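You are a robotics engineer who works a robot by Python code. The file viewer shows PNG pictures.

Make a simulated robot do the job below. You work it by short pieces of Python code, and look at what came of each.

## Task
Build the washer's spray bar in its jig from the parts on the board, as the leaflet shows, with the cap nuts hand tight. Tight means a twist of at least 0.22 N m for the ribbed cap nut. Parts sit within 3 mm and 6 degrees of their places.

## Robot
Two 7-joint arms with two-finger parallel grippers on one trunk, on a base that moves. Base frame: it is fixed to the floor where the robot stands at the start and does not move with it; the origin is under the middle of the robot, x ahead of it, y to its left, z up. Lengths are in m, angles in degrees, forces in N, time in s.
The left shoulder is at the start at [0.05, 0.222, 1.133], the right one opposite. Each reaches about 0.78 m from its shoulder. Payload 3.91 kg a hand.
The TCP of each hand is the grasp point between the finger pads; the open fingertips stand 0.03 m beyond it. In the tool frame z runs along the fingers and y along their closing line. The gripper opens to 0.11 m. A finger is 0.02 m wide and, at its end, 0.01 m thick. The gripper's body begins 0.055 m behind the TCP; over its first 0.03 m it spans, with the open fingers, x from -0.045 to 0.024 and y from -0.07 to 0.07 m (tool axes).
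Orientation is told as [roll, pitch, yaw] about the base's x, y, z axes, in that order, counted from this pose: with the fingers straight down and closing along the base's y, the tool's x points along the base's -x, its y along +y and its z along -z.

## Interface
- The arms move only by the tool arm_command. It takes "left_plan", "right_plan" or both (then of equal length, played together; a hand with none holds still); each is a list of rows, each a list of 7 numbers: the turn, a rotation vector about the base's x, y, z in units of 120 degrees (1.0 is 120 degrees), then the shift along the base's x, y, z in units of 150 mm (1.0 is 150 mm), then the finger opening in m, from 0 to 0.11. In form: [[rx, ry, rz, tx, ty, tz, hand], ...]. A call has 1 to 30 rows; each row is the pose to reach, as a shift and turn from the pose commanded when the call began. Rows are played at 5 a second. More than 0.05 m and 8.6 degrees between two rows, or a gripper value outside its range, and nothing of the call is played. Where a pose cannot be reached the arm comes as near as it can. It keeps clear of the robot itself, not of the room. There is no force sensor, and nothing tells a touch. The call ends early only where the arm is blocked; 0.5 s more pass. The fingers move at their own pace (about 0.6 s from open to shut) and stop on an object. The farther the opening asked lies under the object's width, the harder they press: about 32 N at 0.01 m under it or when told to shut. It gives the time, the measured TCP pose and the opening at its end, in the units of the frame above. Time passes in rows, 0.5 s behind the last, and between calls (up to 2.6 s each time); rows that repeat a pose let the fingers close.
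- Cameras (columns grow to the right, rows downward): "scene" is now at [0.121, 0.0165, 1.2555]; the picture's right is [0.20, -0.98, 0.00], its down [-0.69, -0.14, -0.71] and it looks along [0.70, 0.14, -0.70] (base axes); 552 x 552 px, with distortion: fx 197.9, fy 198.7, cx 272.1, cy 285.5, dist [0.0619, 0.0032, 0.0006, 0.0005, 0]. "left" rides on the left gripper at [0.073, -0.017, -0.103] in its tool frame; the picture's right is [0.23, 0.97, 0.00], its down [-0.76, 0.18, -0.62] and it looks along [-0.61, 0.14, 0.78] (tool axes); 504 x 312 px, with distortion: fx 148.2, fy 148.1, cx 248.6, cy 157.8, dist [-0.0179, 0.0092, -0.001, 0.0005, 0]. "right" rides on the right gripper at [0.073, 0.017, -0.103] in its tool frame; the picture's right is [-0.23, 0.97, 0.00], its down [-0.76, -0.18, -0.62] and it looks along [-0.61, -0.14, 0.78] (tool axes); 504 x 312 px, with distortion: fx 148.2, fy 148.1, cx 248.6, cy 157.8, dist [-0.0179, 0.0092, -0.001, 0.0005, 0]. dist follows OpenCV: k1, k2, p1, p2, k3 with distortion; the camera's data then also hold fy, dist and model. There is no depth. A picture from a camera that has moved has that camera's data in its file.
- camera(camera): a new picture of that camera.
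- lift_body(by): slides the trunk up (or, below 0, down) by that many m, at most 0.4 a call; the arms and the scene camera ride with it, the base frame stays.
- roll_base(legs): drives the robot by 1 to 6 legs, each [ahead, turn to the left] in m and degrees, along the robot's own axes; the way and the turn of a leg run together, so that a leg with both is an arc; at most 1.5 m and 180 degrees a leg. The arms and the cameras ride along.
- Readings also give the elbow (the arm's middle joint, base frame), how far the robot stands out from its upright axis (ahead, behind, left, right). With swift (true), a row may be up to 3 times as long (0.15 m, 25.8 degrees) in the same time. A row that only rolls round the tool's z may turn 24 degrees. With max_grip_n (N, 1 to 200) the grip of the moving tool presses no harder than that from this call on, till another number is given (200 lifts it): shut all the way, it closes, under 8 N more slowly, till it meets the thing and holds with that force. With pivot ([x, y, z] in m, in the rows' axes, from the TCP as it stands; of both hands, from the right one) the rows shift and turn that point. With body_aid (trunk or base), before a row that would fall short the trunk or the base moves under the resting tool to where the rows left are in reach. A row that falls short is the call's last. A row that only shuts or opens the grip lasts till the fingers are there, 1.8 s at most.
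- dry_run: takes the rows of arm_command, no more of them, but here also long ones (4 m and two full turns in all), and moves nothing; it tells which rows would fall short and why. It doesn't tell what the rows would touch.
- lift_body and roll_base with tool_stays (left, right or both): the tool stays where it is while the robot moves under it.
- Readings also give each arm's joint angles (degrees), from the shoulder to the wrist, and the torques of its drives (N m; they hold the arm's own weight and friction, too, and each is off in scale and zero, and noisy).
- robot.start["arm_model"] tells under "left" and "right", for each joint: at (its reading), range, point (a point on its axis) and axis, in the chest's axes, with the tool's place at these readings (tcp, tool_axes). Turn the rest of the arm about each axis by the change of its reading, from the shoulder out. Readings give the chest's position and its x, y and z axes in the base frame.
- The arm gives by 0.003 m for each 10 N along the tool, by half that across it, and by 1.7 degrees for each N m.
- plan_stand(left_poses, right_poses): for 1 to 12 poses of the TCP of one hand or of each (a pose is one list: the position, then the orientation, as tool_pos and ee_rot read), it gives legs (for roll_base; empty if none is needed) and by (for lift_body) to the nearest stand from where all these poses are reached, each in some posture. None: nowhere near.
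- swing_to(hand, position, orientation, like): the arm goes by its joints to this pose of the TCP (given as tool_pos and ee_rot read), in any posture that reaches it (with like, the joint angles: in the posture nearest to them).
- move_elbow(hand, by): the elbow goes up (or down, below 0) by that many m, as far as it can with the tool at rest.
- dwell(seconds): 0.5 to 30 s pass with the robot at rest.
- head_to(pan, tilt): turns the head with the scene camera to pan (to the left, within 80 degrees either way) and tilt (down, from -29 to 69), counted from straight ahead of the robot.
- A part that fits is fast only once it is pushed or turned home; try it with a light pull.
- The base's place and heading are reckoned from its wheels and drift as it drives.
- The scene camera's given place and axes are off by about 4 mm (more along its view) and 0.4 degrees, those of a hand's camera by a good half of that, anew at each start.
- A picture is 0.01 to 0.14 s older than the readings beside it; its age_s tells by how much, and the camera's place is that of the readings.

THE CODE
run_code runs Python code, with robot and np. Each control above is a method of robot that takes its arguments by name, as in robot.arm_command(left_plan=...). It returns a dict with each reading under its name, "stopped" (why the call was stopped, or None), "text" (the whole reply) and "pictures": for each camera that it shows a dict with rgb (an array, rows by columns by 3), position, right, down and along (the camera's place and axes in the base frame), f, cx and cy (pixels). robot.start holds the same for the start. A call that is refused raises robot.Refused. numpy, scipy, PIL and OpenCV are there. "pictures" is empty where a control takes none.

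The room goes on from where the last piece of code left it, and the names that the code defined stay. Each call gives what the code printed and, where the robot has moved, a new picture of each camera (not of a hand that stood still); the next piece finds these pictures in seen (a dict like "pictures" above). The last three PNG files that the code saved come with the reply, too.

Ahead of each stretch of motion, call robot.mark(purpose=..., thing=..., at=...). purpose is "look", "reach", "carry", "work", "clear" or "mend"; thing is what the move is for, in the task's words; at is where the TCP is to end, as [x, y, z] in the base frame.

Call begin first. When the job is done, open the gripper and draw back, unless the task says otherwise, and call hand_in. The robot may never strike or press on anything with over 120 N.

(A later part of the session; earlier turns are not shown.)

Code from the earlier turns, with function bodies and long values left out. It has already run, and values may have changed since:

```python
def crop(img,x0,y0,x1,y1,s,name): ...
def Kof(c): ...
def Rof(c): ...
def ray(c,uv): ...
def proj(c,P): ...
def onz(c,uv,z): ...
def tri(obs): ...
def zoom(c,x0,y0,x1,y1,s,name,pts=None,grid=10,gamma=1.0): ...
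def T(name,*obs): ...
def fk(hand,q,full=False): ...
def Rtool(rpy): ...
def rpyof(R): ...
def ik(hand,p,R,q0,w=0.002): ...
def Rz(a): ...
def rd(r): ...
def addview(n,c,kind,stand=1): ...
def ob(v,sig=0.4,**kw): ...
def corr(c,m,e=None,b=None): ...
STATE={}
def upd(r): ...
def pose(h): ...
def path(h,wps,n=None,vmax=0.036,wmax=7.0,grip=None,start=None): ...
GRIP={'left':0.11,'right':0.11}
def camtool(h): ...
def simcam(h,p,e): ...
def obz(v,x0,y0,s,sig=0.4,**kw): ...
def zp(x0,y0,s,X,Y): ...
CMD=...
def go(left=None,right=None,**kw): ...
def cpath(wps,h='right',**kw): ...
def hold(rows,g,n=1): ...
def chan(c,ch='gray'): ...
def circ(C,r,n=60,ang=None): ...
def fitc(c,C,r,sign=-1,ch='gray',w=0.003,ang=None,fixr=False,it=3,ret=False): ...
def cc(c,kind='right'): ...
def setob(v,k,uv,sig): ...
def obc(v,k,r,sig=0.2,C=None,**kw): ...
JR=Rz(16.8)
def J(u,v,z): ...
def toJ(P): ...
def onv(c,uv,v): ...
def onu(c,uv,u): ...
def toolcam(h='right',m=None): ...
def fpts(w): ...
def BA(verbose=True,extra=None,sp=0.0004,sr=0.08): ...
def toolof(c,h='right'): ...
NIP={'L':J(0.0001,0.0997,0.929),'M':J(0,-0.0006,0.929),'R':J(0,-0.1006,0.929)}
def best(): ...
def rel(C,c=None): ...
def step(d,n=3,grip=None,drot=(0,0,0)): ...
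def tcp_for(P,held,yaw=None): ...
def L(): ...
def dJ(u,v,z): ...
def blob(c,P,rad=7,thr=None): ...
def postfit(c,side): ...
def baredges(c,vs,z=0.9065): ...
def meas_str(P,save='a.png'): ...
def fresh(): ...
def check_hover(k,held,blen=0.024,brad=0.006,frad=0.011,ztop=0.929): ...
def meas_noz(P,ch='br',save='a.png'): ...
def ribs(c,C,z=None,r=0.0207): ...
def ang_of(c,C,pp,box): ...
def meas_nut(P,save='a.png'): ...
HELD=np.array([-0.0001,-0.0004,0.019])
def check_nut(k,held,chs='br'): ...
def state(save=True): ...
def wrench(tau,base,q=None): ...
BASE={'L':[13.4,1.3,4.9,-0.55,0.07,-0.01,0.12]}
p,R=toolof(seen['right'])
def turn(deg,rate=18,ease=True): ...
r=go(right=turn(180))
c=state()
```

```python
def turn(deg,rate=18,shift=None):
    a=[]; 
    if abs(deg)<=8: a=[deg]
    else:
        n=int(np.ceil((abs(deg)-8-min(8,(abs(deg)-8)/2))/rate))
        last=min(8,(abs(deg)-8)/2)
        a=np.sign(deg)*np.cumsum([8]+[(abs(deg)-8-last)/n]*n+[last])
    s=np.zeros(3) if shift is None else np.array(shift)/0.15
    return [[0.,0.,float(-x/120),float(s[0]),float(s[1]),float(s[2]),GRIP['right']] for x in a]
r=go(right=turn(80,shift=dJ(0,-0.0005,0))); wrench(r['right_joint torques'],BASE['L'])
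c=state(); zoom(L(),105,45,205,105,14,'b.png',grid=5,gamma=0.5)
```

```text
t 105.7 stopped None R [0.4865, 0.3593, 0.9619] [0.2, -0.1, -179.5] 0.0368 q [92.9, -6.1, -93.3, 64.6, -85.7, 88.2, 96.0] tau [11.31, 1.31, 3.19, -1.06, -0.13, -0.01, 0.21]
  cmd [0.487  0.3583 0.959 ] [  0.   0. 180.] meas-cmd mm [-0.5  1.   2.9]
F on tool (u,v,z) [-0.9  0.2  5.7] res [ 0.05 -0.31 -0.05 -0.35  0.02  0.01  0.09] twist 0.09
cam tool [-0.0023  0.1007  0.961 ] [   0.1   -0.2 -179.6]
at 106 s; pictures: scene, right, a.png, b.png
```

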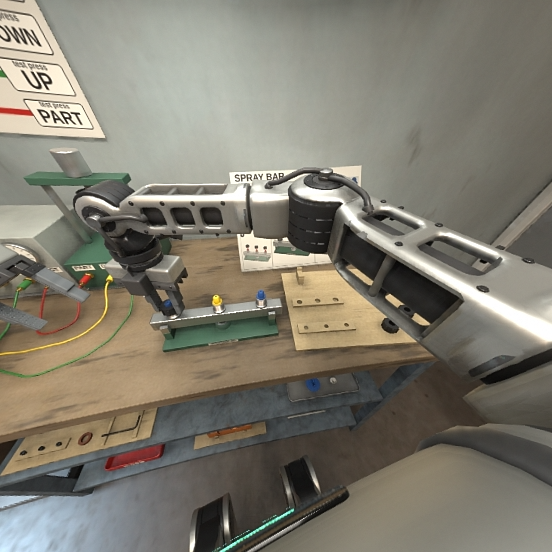

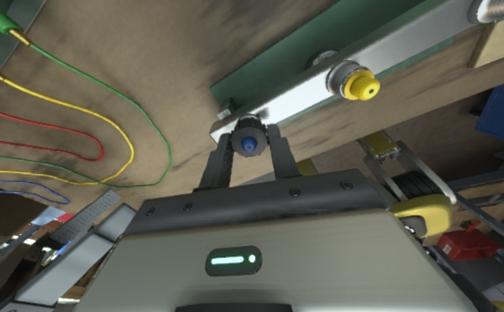

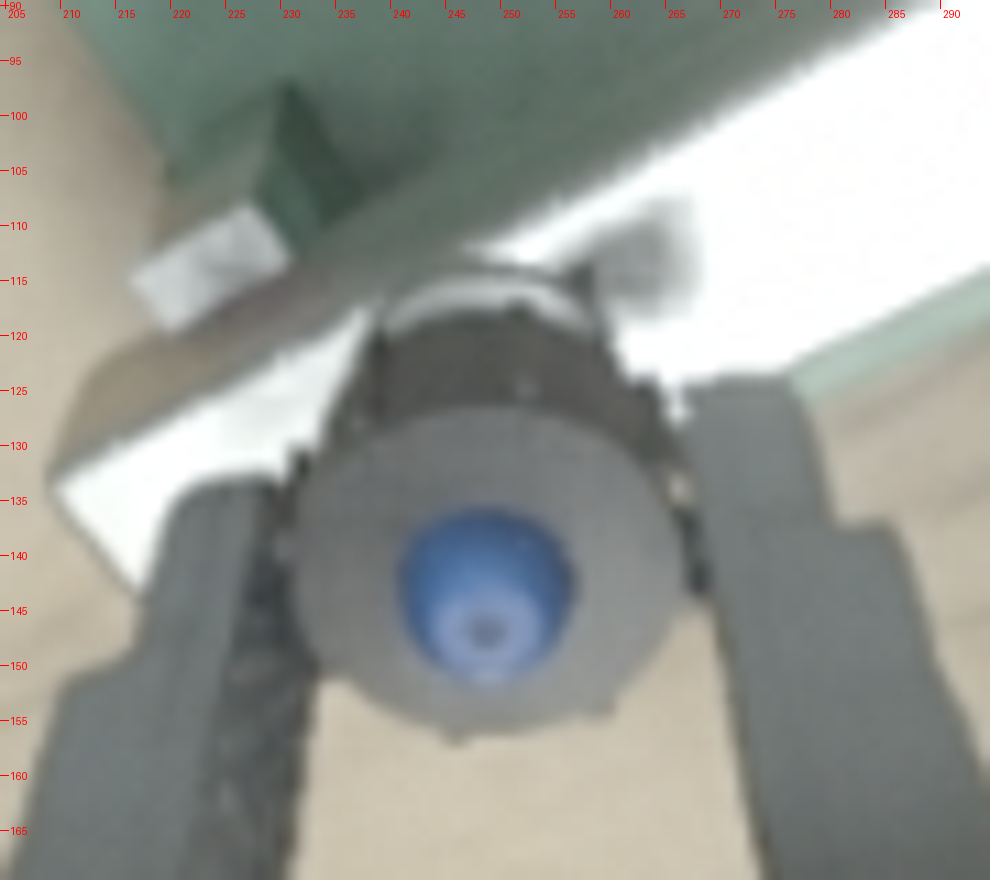

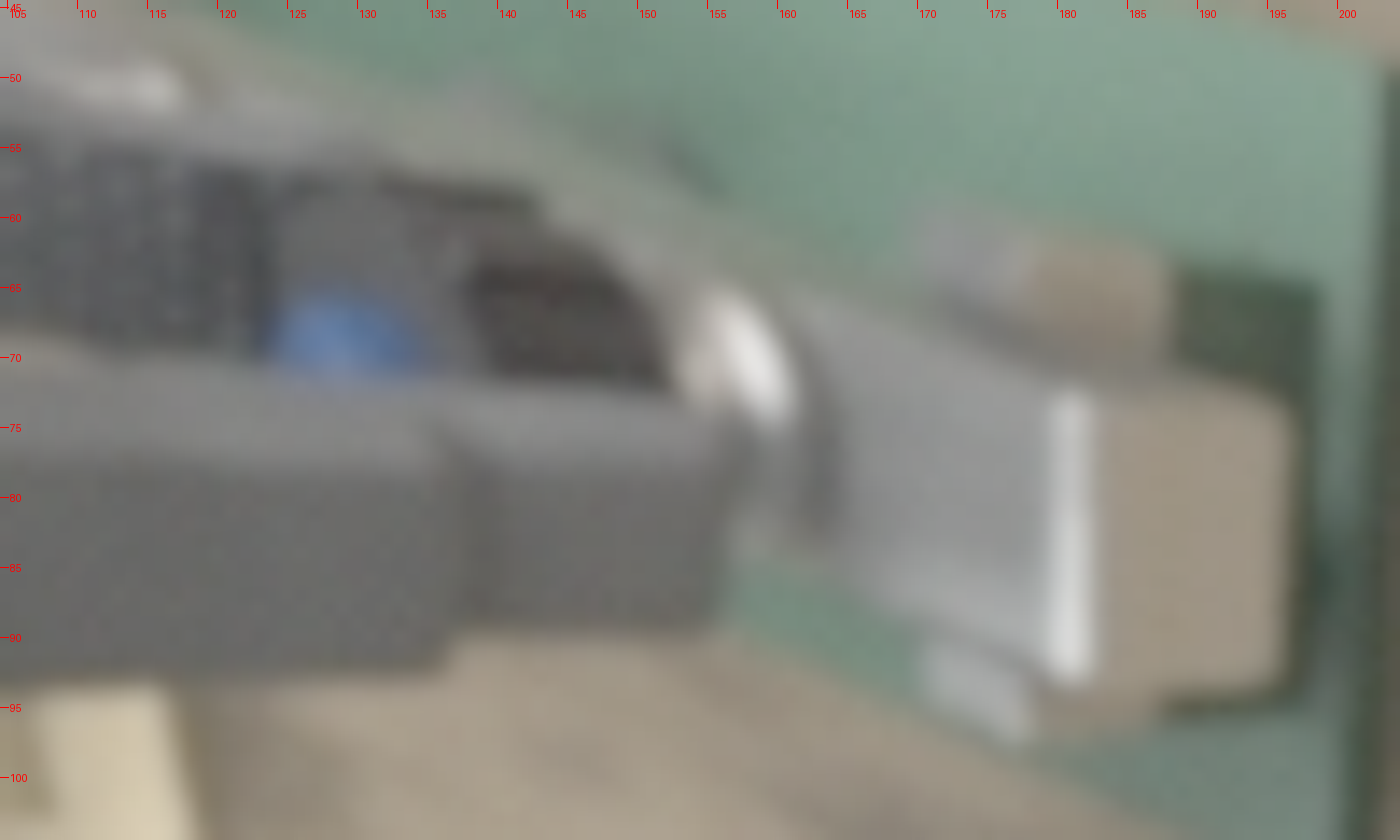

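```python
r=go(right=turn(35)); wrench(r['right_joint torques'],BASE['L'])
c=state()
```

```text
t 106.9 stopped None R [0.487, 0.3583, 0.9625] [0.3, -0.1, 145.3] 0.0367 q [93.2, -6.4, -93.9, 64.0, -84.9, 87.8, 130.8] tau [11.04, 1.08, 3.09, -0.85, -0.11, -0.07, 0.19]
  cmd [0.487  0.3583 0.959 ] [  0.   0. 145.] meas-cmd mm [-0.   0.   3.5]
F on tool (u,v,z) [-0.8 -0.1  6.4] res [ 0.07 -0.37 -0.06 -0.22  0.    0.01  0.07] twist 0.07
cam tool [-0.0037  0.1022  0.961 ] [  0.3  -0.2 145.3]
at 107 s; pictures: scene, right, a.png
```

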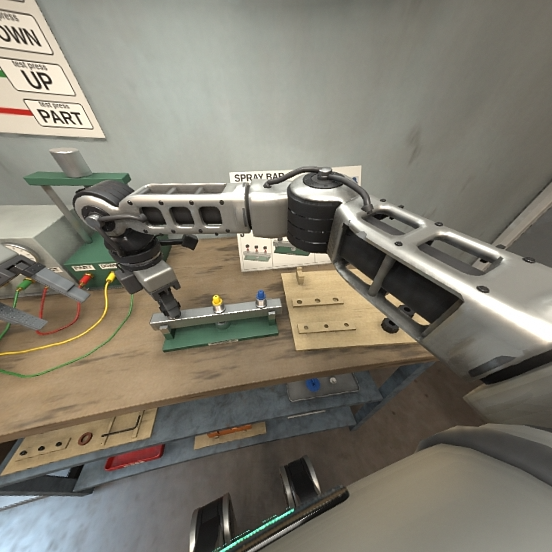

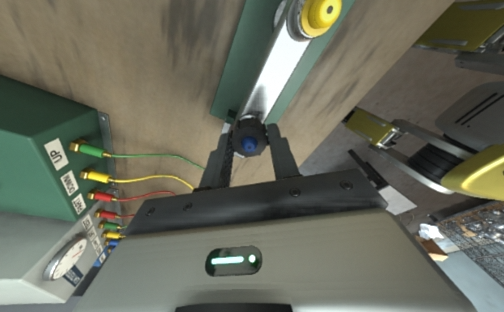

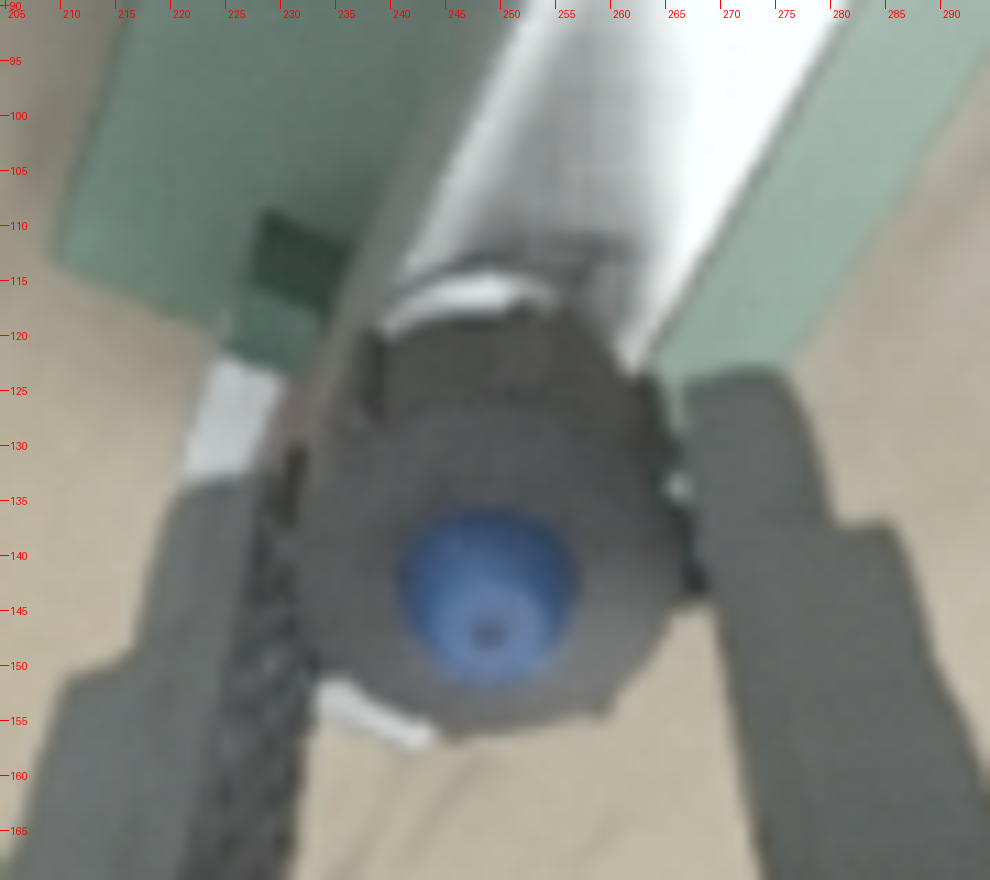

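```python
r=go(right=turn(35)); wrench(r['right_joint torques'],BASE['L'])
c=state(); zoom(L(),105,45,205,105,14,'b.png',grid=5,gamma=0.5)
```

```text
t 108.0 stopped None R [0.4875, 0.3601, 0.9616] [-0.1, -0.2, 110.3] 0.0367 q [93.8, -6.2, -94.6, 64.5, -84.5, 86.9, 166.1] tau [11.4, 1.21, 3.53, -0.74, 0.31, 0.69, 0.18]
  cmd [0.487  0.3583 0.959 ] [  0.   0. 110.] meas-cmd mm [0.5 1.8 2.6]
F on tool (u,v,z) [1.5 2.9 3.4] res [-0.19 -0.41  0.08 -0.59  0.02  0.02  0.06] twist 0.06
cam tool [-0.0013  0.1042  0.962 ] [ -0.1  -0.3 110.2]
at 108 s; pictures: scene, right, a.png, b.png
```

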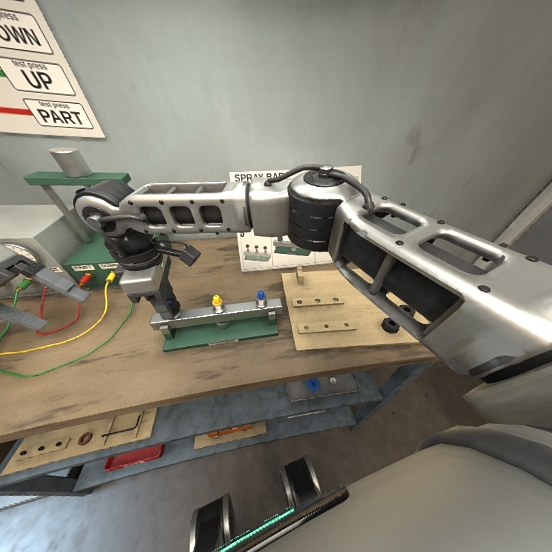

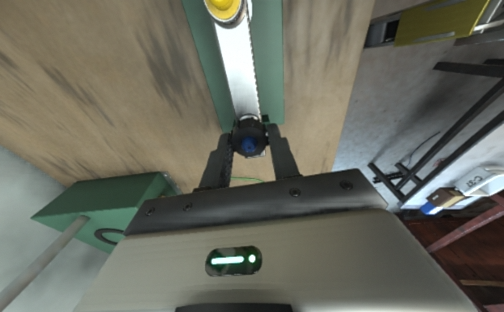

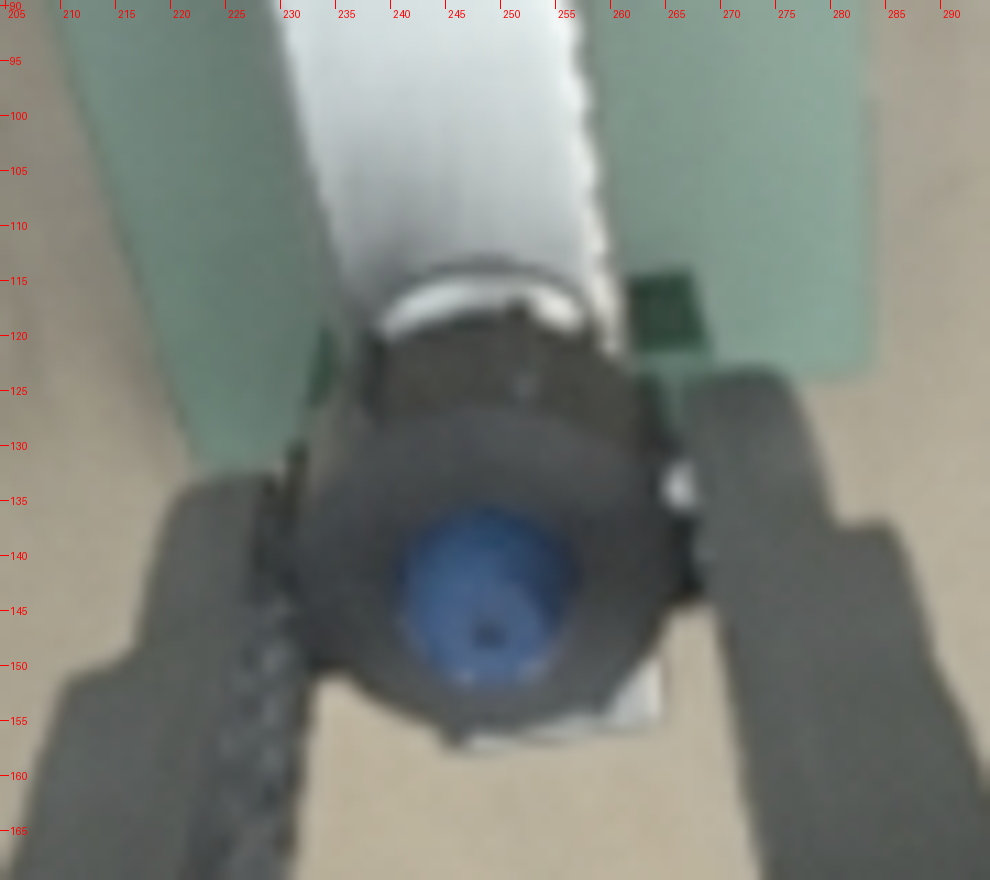

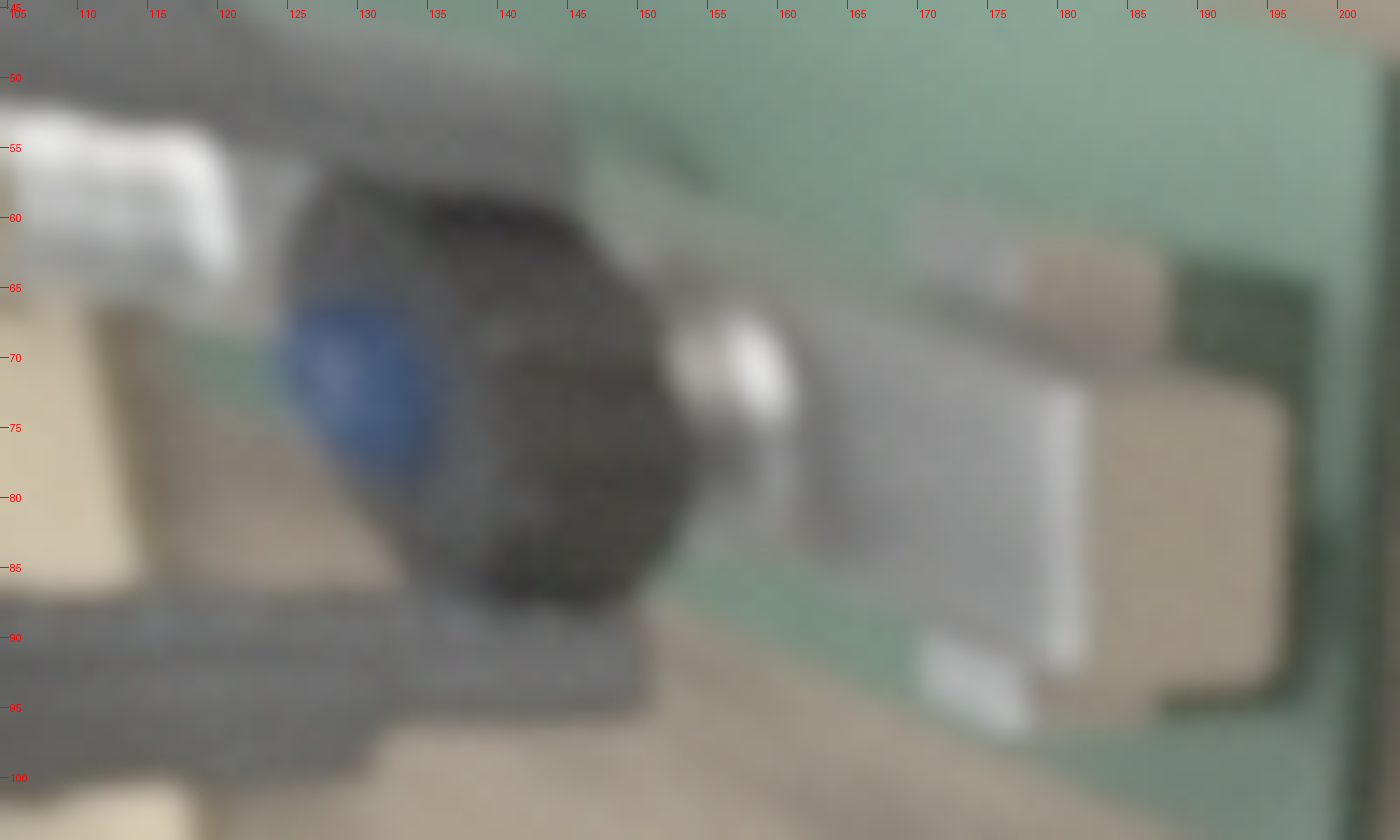

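```python
def rewind(deg=315,shift=None):
    GRIP['right']=0.05
    rows=[[0,0,0,0,0,0,0.05]]+turn(-deg,rate=23.5,shift=shift)
    return hold(rows,0.0,1)
r=go(right=rewind(315),max_grip_n=14); wrench(r['right_joint torques'],BASE['L'])
c=state()
```

```text
t 113.1 stopped None R [0.4883, 0.3576, 0.9577] [0.1, 0.1, 65.1] 0.0367 q [91.0, -5.9, -91.1, 64.6, -88.4, 89.4, -148.8] tau [13.38, 0.24, 5.54, -0.44, 0.19, -0.45, 0.09]
  cmd [0.487  0.3583 0.959 ] [ 0.  0. 65.] meas-cmd mm [ 1.3 -0.7 -1.3]
F on tool (u,v,z) [ 0.2 -2.1 -0.2] res [-0.15 -0.24  0.1  -0.09 -0.01  0.01 -0.03] twist -0.03
cam tool [-0.0013  0.1015  0.9582] [ 0.1  0.  65.1]
at 113 s; pictures: scene, right, a.png
```

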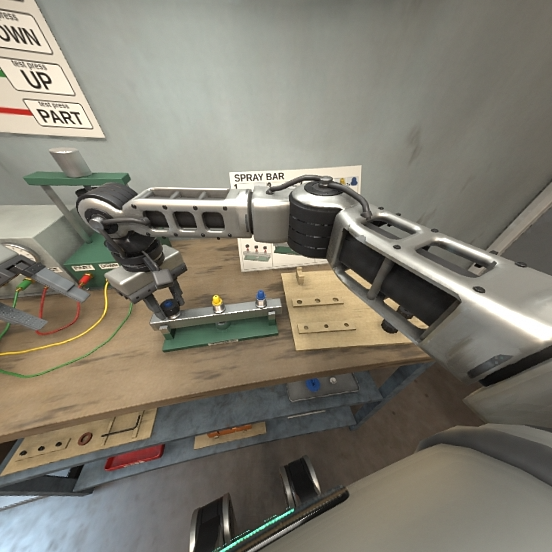

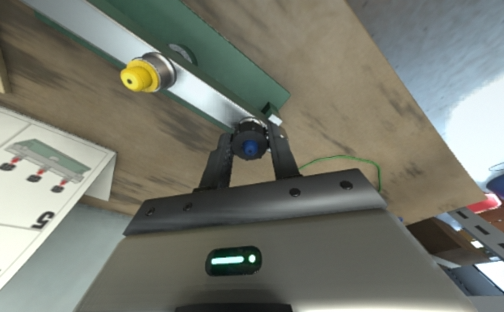

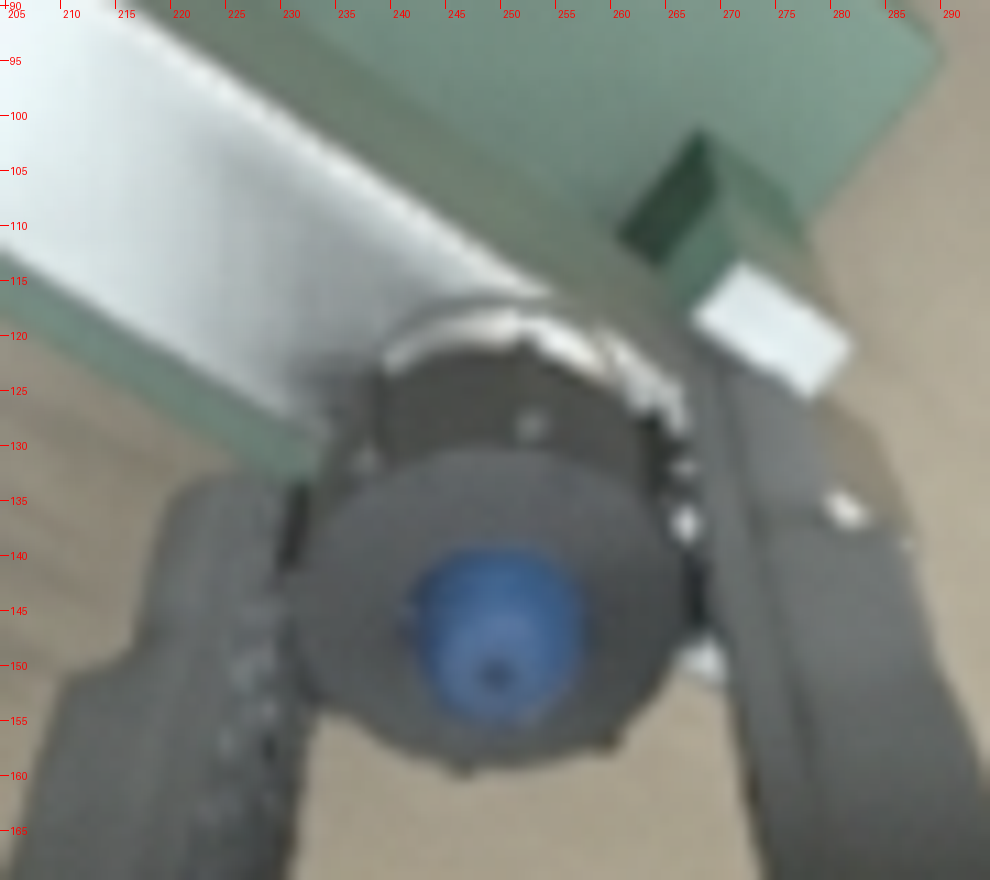

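```python
tc=toolcam()
def nut_in_tool(zt):
    c=dict(tc); c['rgb']=seen['right']['rgb']
    C,rad,rms=fitc(c,[-0.001,0,zt],0.0168,sign=1,ch='gray',w=0.003,ang=(130,230),fixr=True)
    C2,rad,rms2=fitc(c,[-0.001,0,zt+0.02],0.0168,sign=1,ch='gray',w=0.003,ang=(-35,35),fixr=True)
    print('far rim',C,round(rms,2),'near foot',C2,round(rms2,2)); return C
C=nut_in_tool(0.0153)
def screw(deg,ecc,rate=16,press=0.0,pitch=0.003,shift=(0,0,0)):
    p,R=CMD['right']; e=R@np.array([ecc[0],ecc[1],0]); rows=turn(deg,rate)
    for i,row in enumerate(rows):
        a=row[2]*120; d=e-Rz(a)@e+np.array([0,0,-press+pitch*a/360])+np.array(shift)
        row[3:6]=[float(x) for x in d/0.15]
    return rows
rr=screw(100,[-0.0015,0],press=0.0012)
print(np.array(rr))
try: print(robot.dry_run(right_plan=rr)['text'])
except robot.Refused as e: print('refused',e)
```

```text
far rim [-0.002  -0.0004  0.0153] 0.11 near foot [-0.0019 -0.0001  0.0353] 0.12
[[ 0.      0.     -0.0667 -0.0012  0.0007 -0.0084  0.    ]
 [ 0.      0.     -0.1833 -0.0031  0.0022 -0.0092  0.    ]
 [ 0.      0.     -0.3    -0.0045  0.0042 -0.01    0.    ]
 [ 0.      0.     -0.4167 -0.0054  0.0065 -0.0108  0.    ]
 [ 0.      0.     -0.5333 -0.0058  0.0089 -0.0116  0.    ]
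 [ 0.      0.     -0.65   -0.0055  0.0113 -0.0123  0.    ]
 [ 0.      0.     -0.7667 -0.0047  0.0136 -0.0131  0.    ]
 [ 0.      0.     -0.8333 -0.004   0.0148 -0.0136  0.    ]]
every row is in reach
at 113 s; pictures: scene
```

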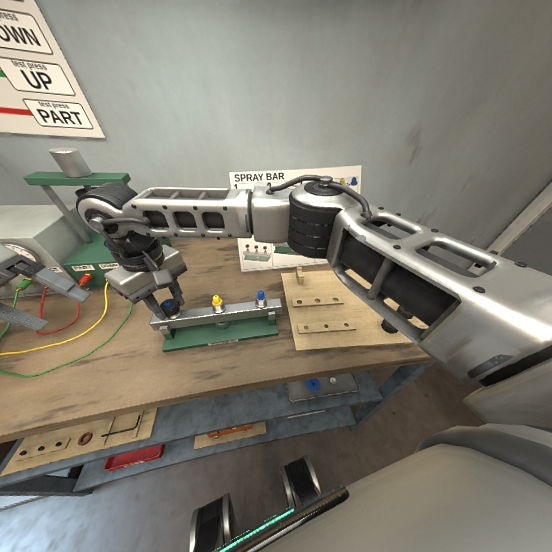

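```python
ECC=[-0.0013,0]
try:
    r=go(right=screw(100,ECC,press=0.0012))
except robot.Refused as e:
    print('refused',e); r=go(right=screw(100,ECC,press=0.0012,rate=8.4))
wrench(r['right_joint torques'],BASE['L']); c=state()
```

```text
t 115.1 stopped None R [0.4879, 0.3574, 0.9581] [-0.2, -0.1, -35.0] 0.0367 q [91.5, -6.2, -92.0, 64.3, -87.8, 88.9, -48.6] tau [13.52, -1.05, 5.35, -0.3, 0.24, -1.07, 0.17]
  cmd [0.4865 0.3602 0.957 ] [  0.   0. -35.] meas-cmd mm [ 1.4 -2.8  1.1]
F on tool (u,v,z) [-0.1 -4.9  1.2] res [ 0.44 -0.65 -0.29 -0.06 -0.01  0.01  0.05] twist 0.05
cam tool [-0.0002  0.1004  0.9579] [  0.   -0.1 -35. ]
at 115 s; pictures: scene, right, a.png
```

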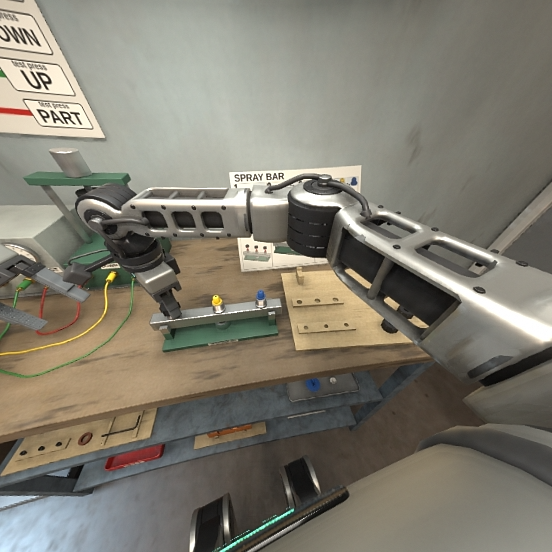

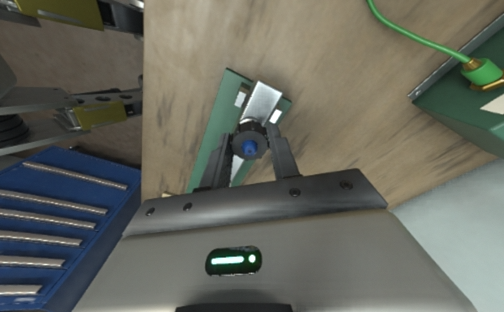

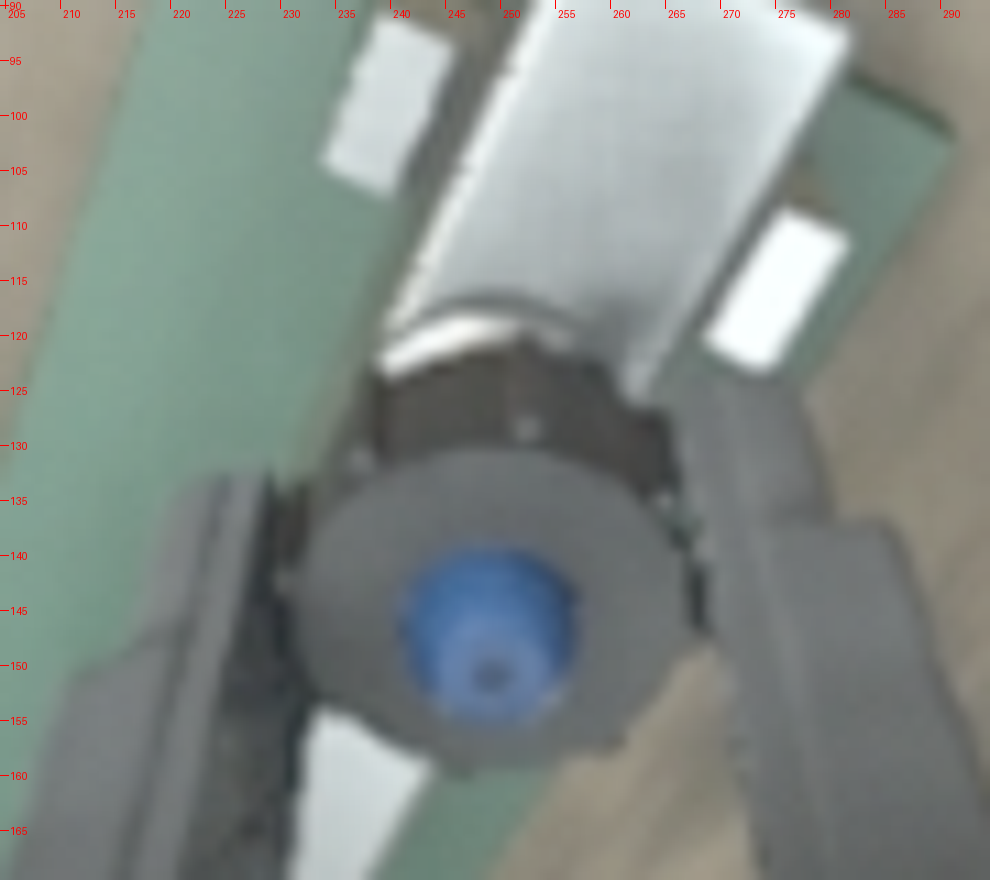

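```python
r=go(right=screw(90,[-0.001,0],press=0.0006,shift=dJ(0,-0.001,0)))
wrench(r['right_joint torques'],BASE['L']); c=state()
```

```text
t 116.8 stopped None R [0.4881, 0.3592, 0.9572] [0.0, 0.1, -124.9] 0.0367 q [92.1, -6.1, -93.0, 64.4, -86.8, 88.1, 41.2] tau [12.53, -0.36, 4.61, -0.53, 0.18, -0.58, 0.15]
  cmd [0.4882 0.3595 0.9556] [   0.    0. -125.] meas-cmd mm [-0.1 -0.3  1.6]
F on tool (u,v,z) [ 0.  -2.7  2.8] res [ 0.2  -0.67 -0.14 -0.21 -0.01  0.02  0.03] twist 0.03
cam tool [-0.0012  0.1011  0.9581] [   0.    -0.1 -125.1]
at 117 s; pictures: scene, right, a.png
```

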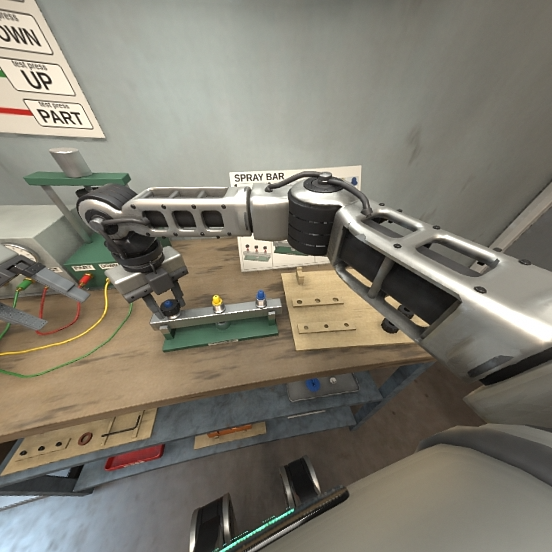

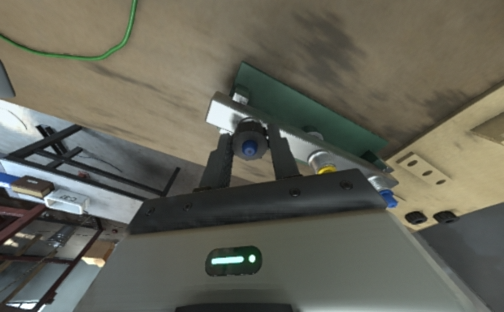

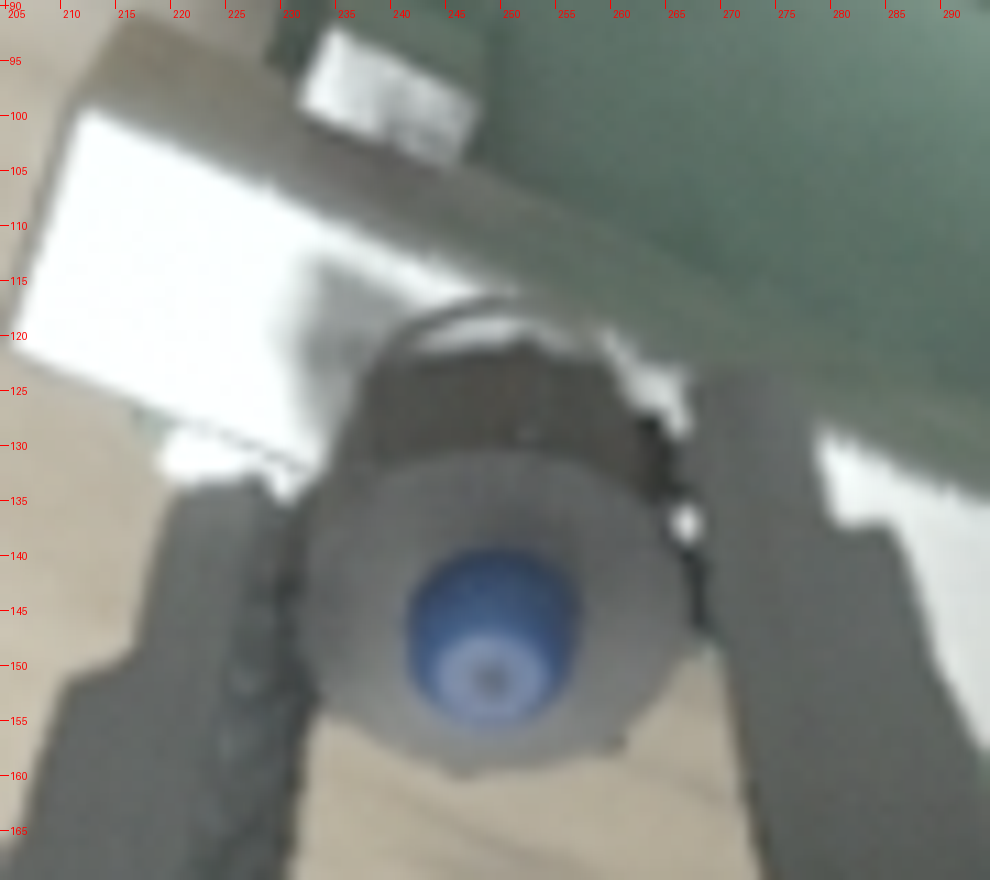

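```python
HIST=[]
def snap(tag):
    d=dict(tag=tag,left=L(),right=fresh(),tau=STATE['right_joint torques'],pos=STATE['right_tool_pos'],cmd=CMD['right']); HIST.append(d); return d
d=snap('L520')
cl=cc(d['left'],'left'); N=NIP['L']+dJ(-0.002,0,0)
pts=np.vstack([circ(np.r_[N[:2],z],0.0168,9,(60,180)) for z in(0.917,0.921,0.925)])
zoom(cl,105,45,205,105,14,'b.png',grid=5,gamma=0.5)
zoom(cl,120,55,170,95,26,'a.png',pts=proj(cl,pts),grid=5,gamma=0.5)
zoom(seen['scene'],145,275,200,330,20,'c.png',grid=5,gamma=0.6)
```

```text
at 117 s; pictures: b.png, a.png, c.png
```

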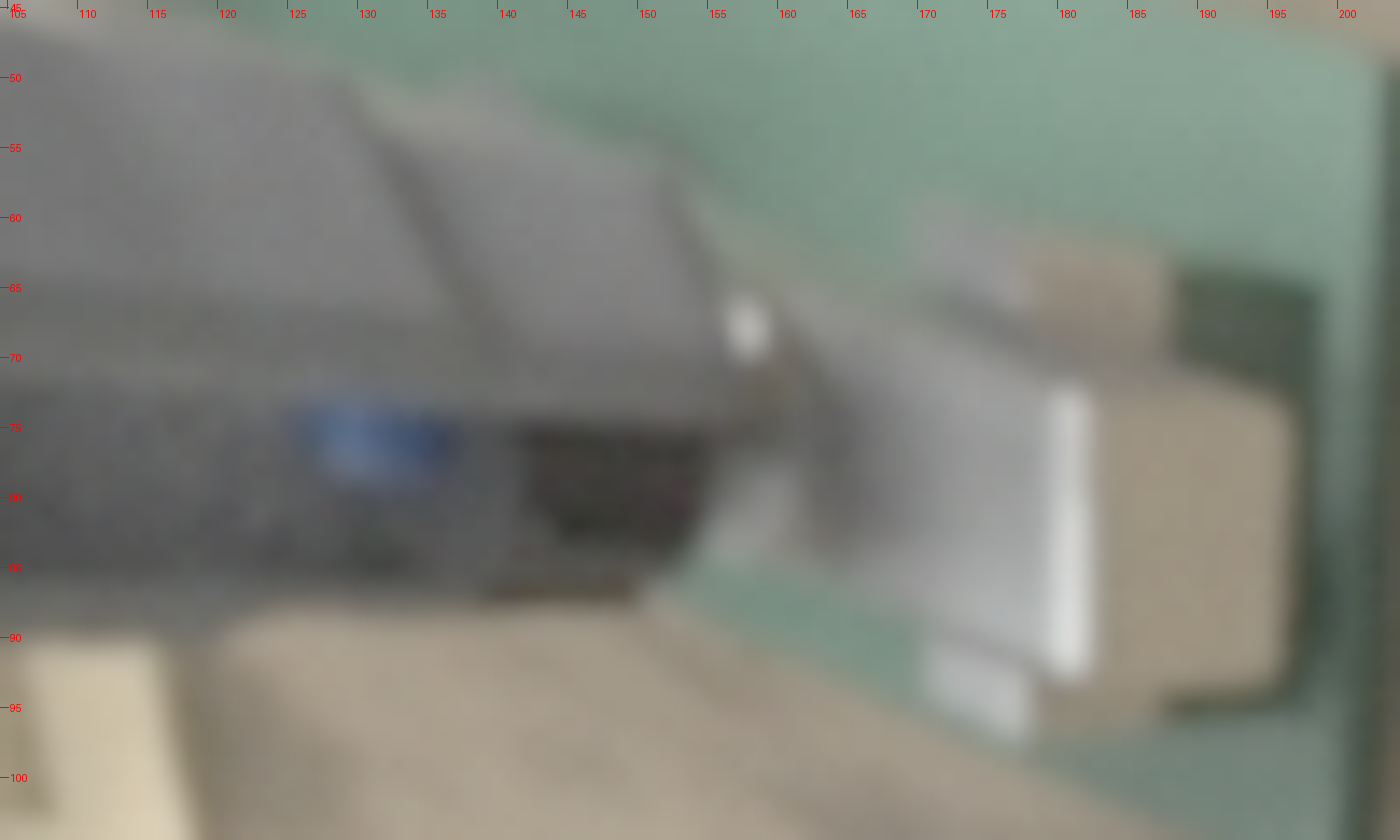

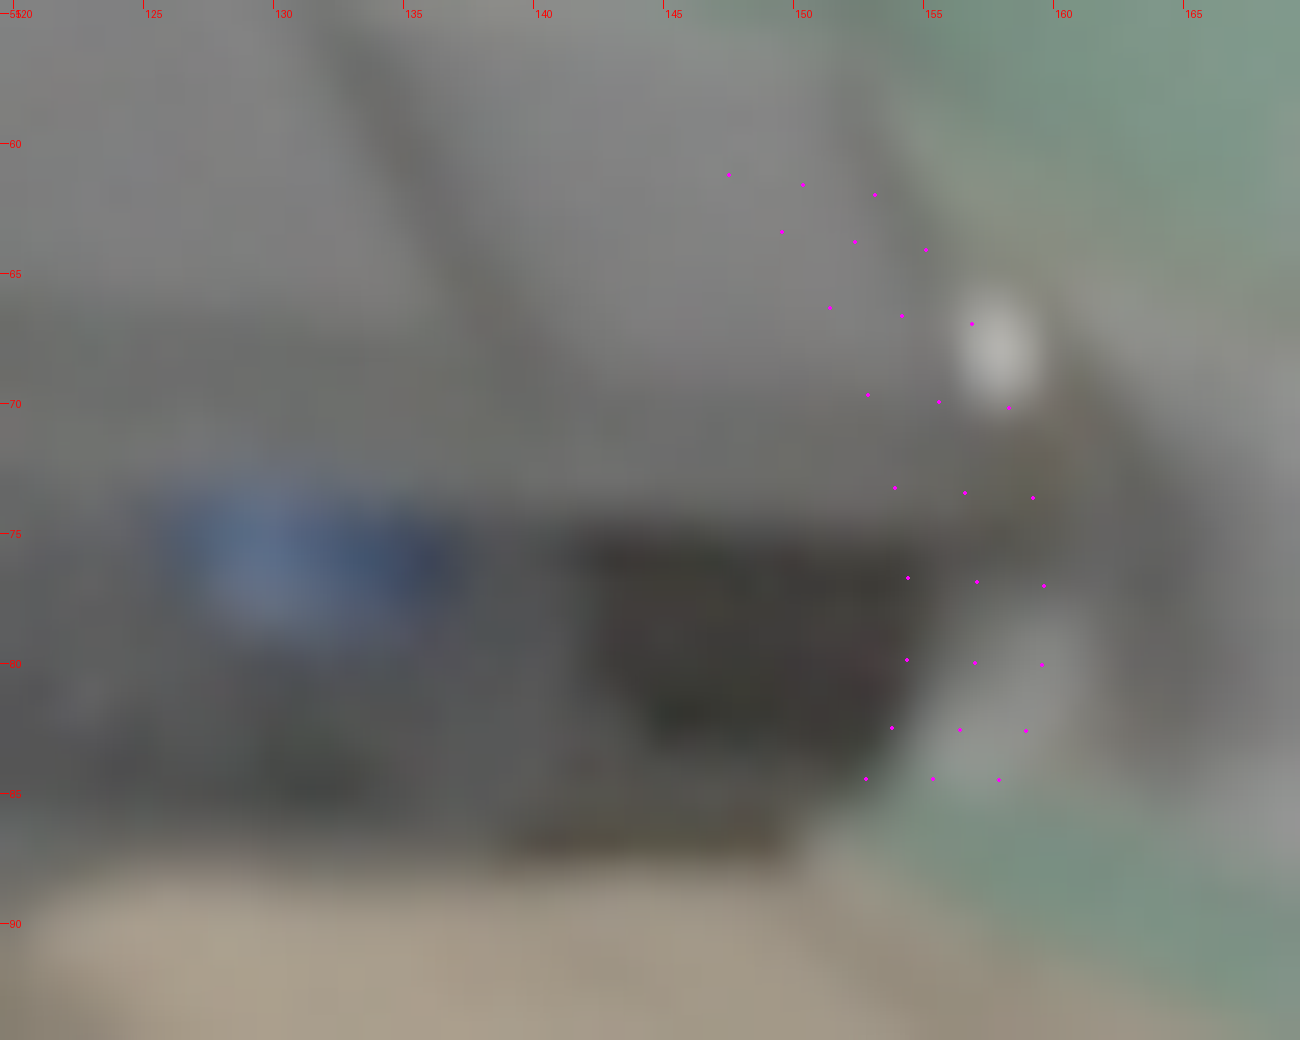

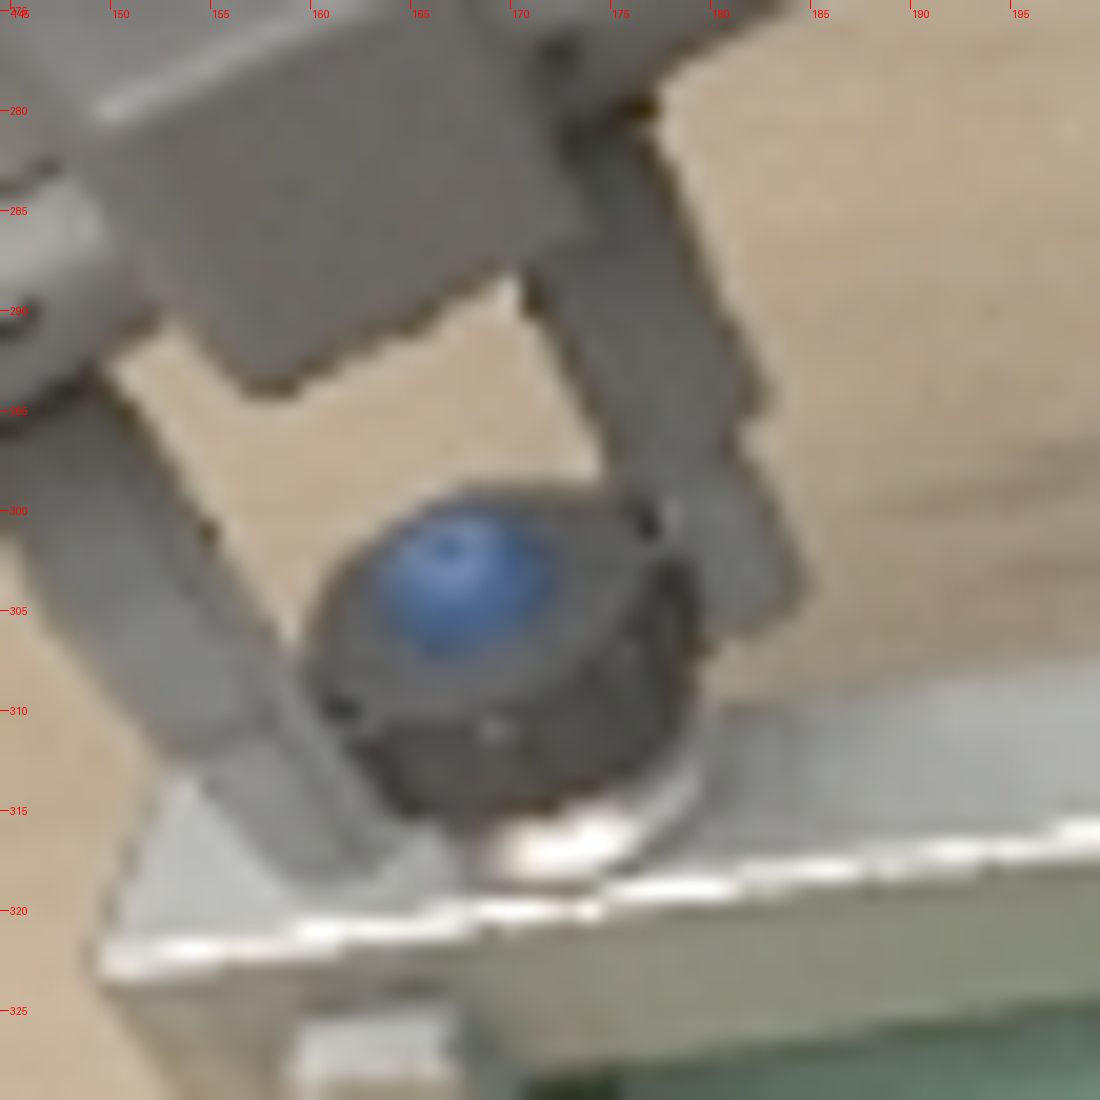

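```python
r=go(right=screw(65,[-0.001,0],pitch=0.002,shift=dJ(0,-0.0003,0)))
wrench(r['right_joint torques'],BASE['L']); c=state(); d=snap('L585')
```

```text
t 118.3 stopped None R [0.4884, 0.3589, 0.9568] [0.1, 0.0, 170.1] 0.0367 q [92.7, -6.0, -93.9, 64.4, -85.6, 87.4, 106.1] tau [12.58, 0.81, 4.33, -0.69, 0.01, -0.39, 0.18]
  cmd [0.4887 0.3582 0.9553] [  0.   0. 170.] meas-cmd mm [-0.3  0.7  1.5]
F on tool (u,v,z) [-0.6 -1.6  2.9] res [ 0.16 -0.12 -0.12 -0.11  0.01 -0.    0.06] twist 0.06
cam tool [-0.0002  0.1013  0.9583] [  0.2  -0.2 170. ]
at 118 s; pictures: scene, right, a.png
```

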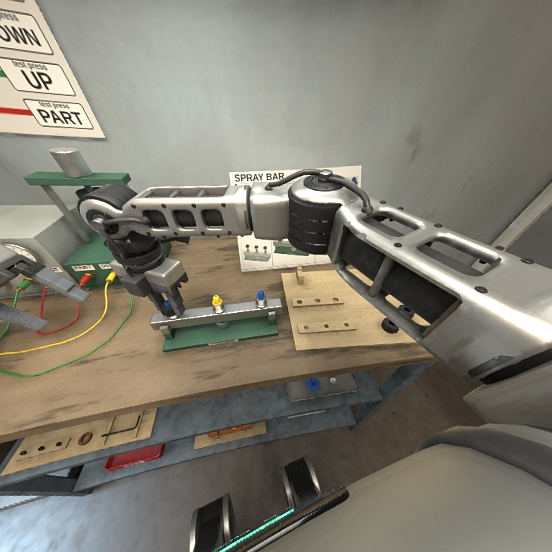

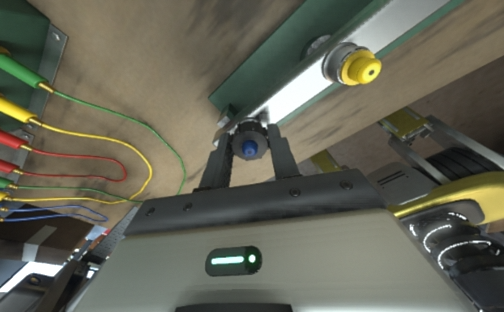

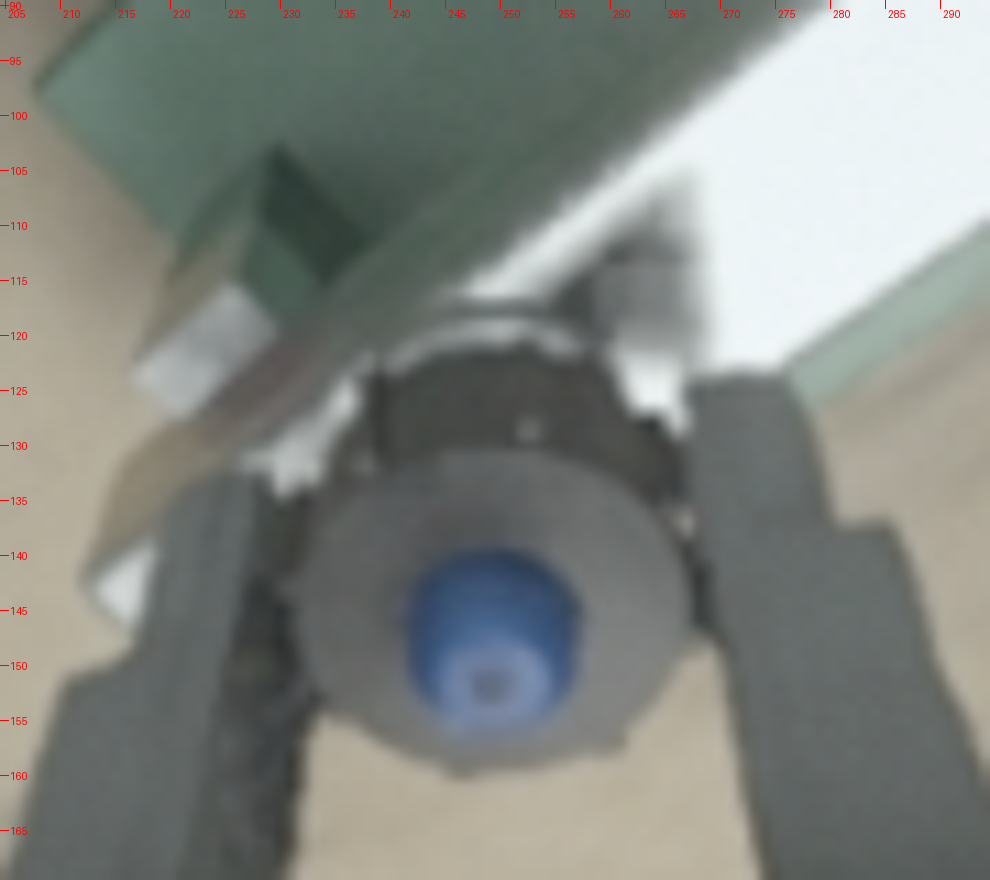

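```python
r=go(right=screw(60,[-0.001,0],pitch=0.002))
wrench(r['right_joint torques'],BASE['L']); c=state(); d=snap('L645'); zoom(d['left'],105,45,205,105,14,'b.png',grid=5,gamma=0.5)
```

```text
t 119.6 stopped None R [0.4878, 0.3575, 0.9577] [0.0, -0.2, 110.2] 0.0367 q [93.4, -5.9, -95.1, 64.8, -84.5, 86.5, 166.2] tau [12.59, 2.34, 3.75, -0.75, -0.1, 0.14, 0.19]
  cmd [0.488  0.3575 0.9549] [  0.   0. 110.] meas-cmd mm [-0.2  0.   2.8]
F on tool (u,v,z) [-0.8  0.9  2.7] res [ 0.17  0.48 -0.13 -0.    0.04 -0.02  0.07] twist 0.07
cam tool [0.0004 0.1006 0.9563] [  0.   -0.1 110. ]
at 120 s; pictures: scene, right, a.png, b.png
```

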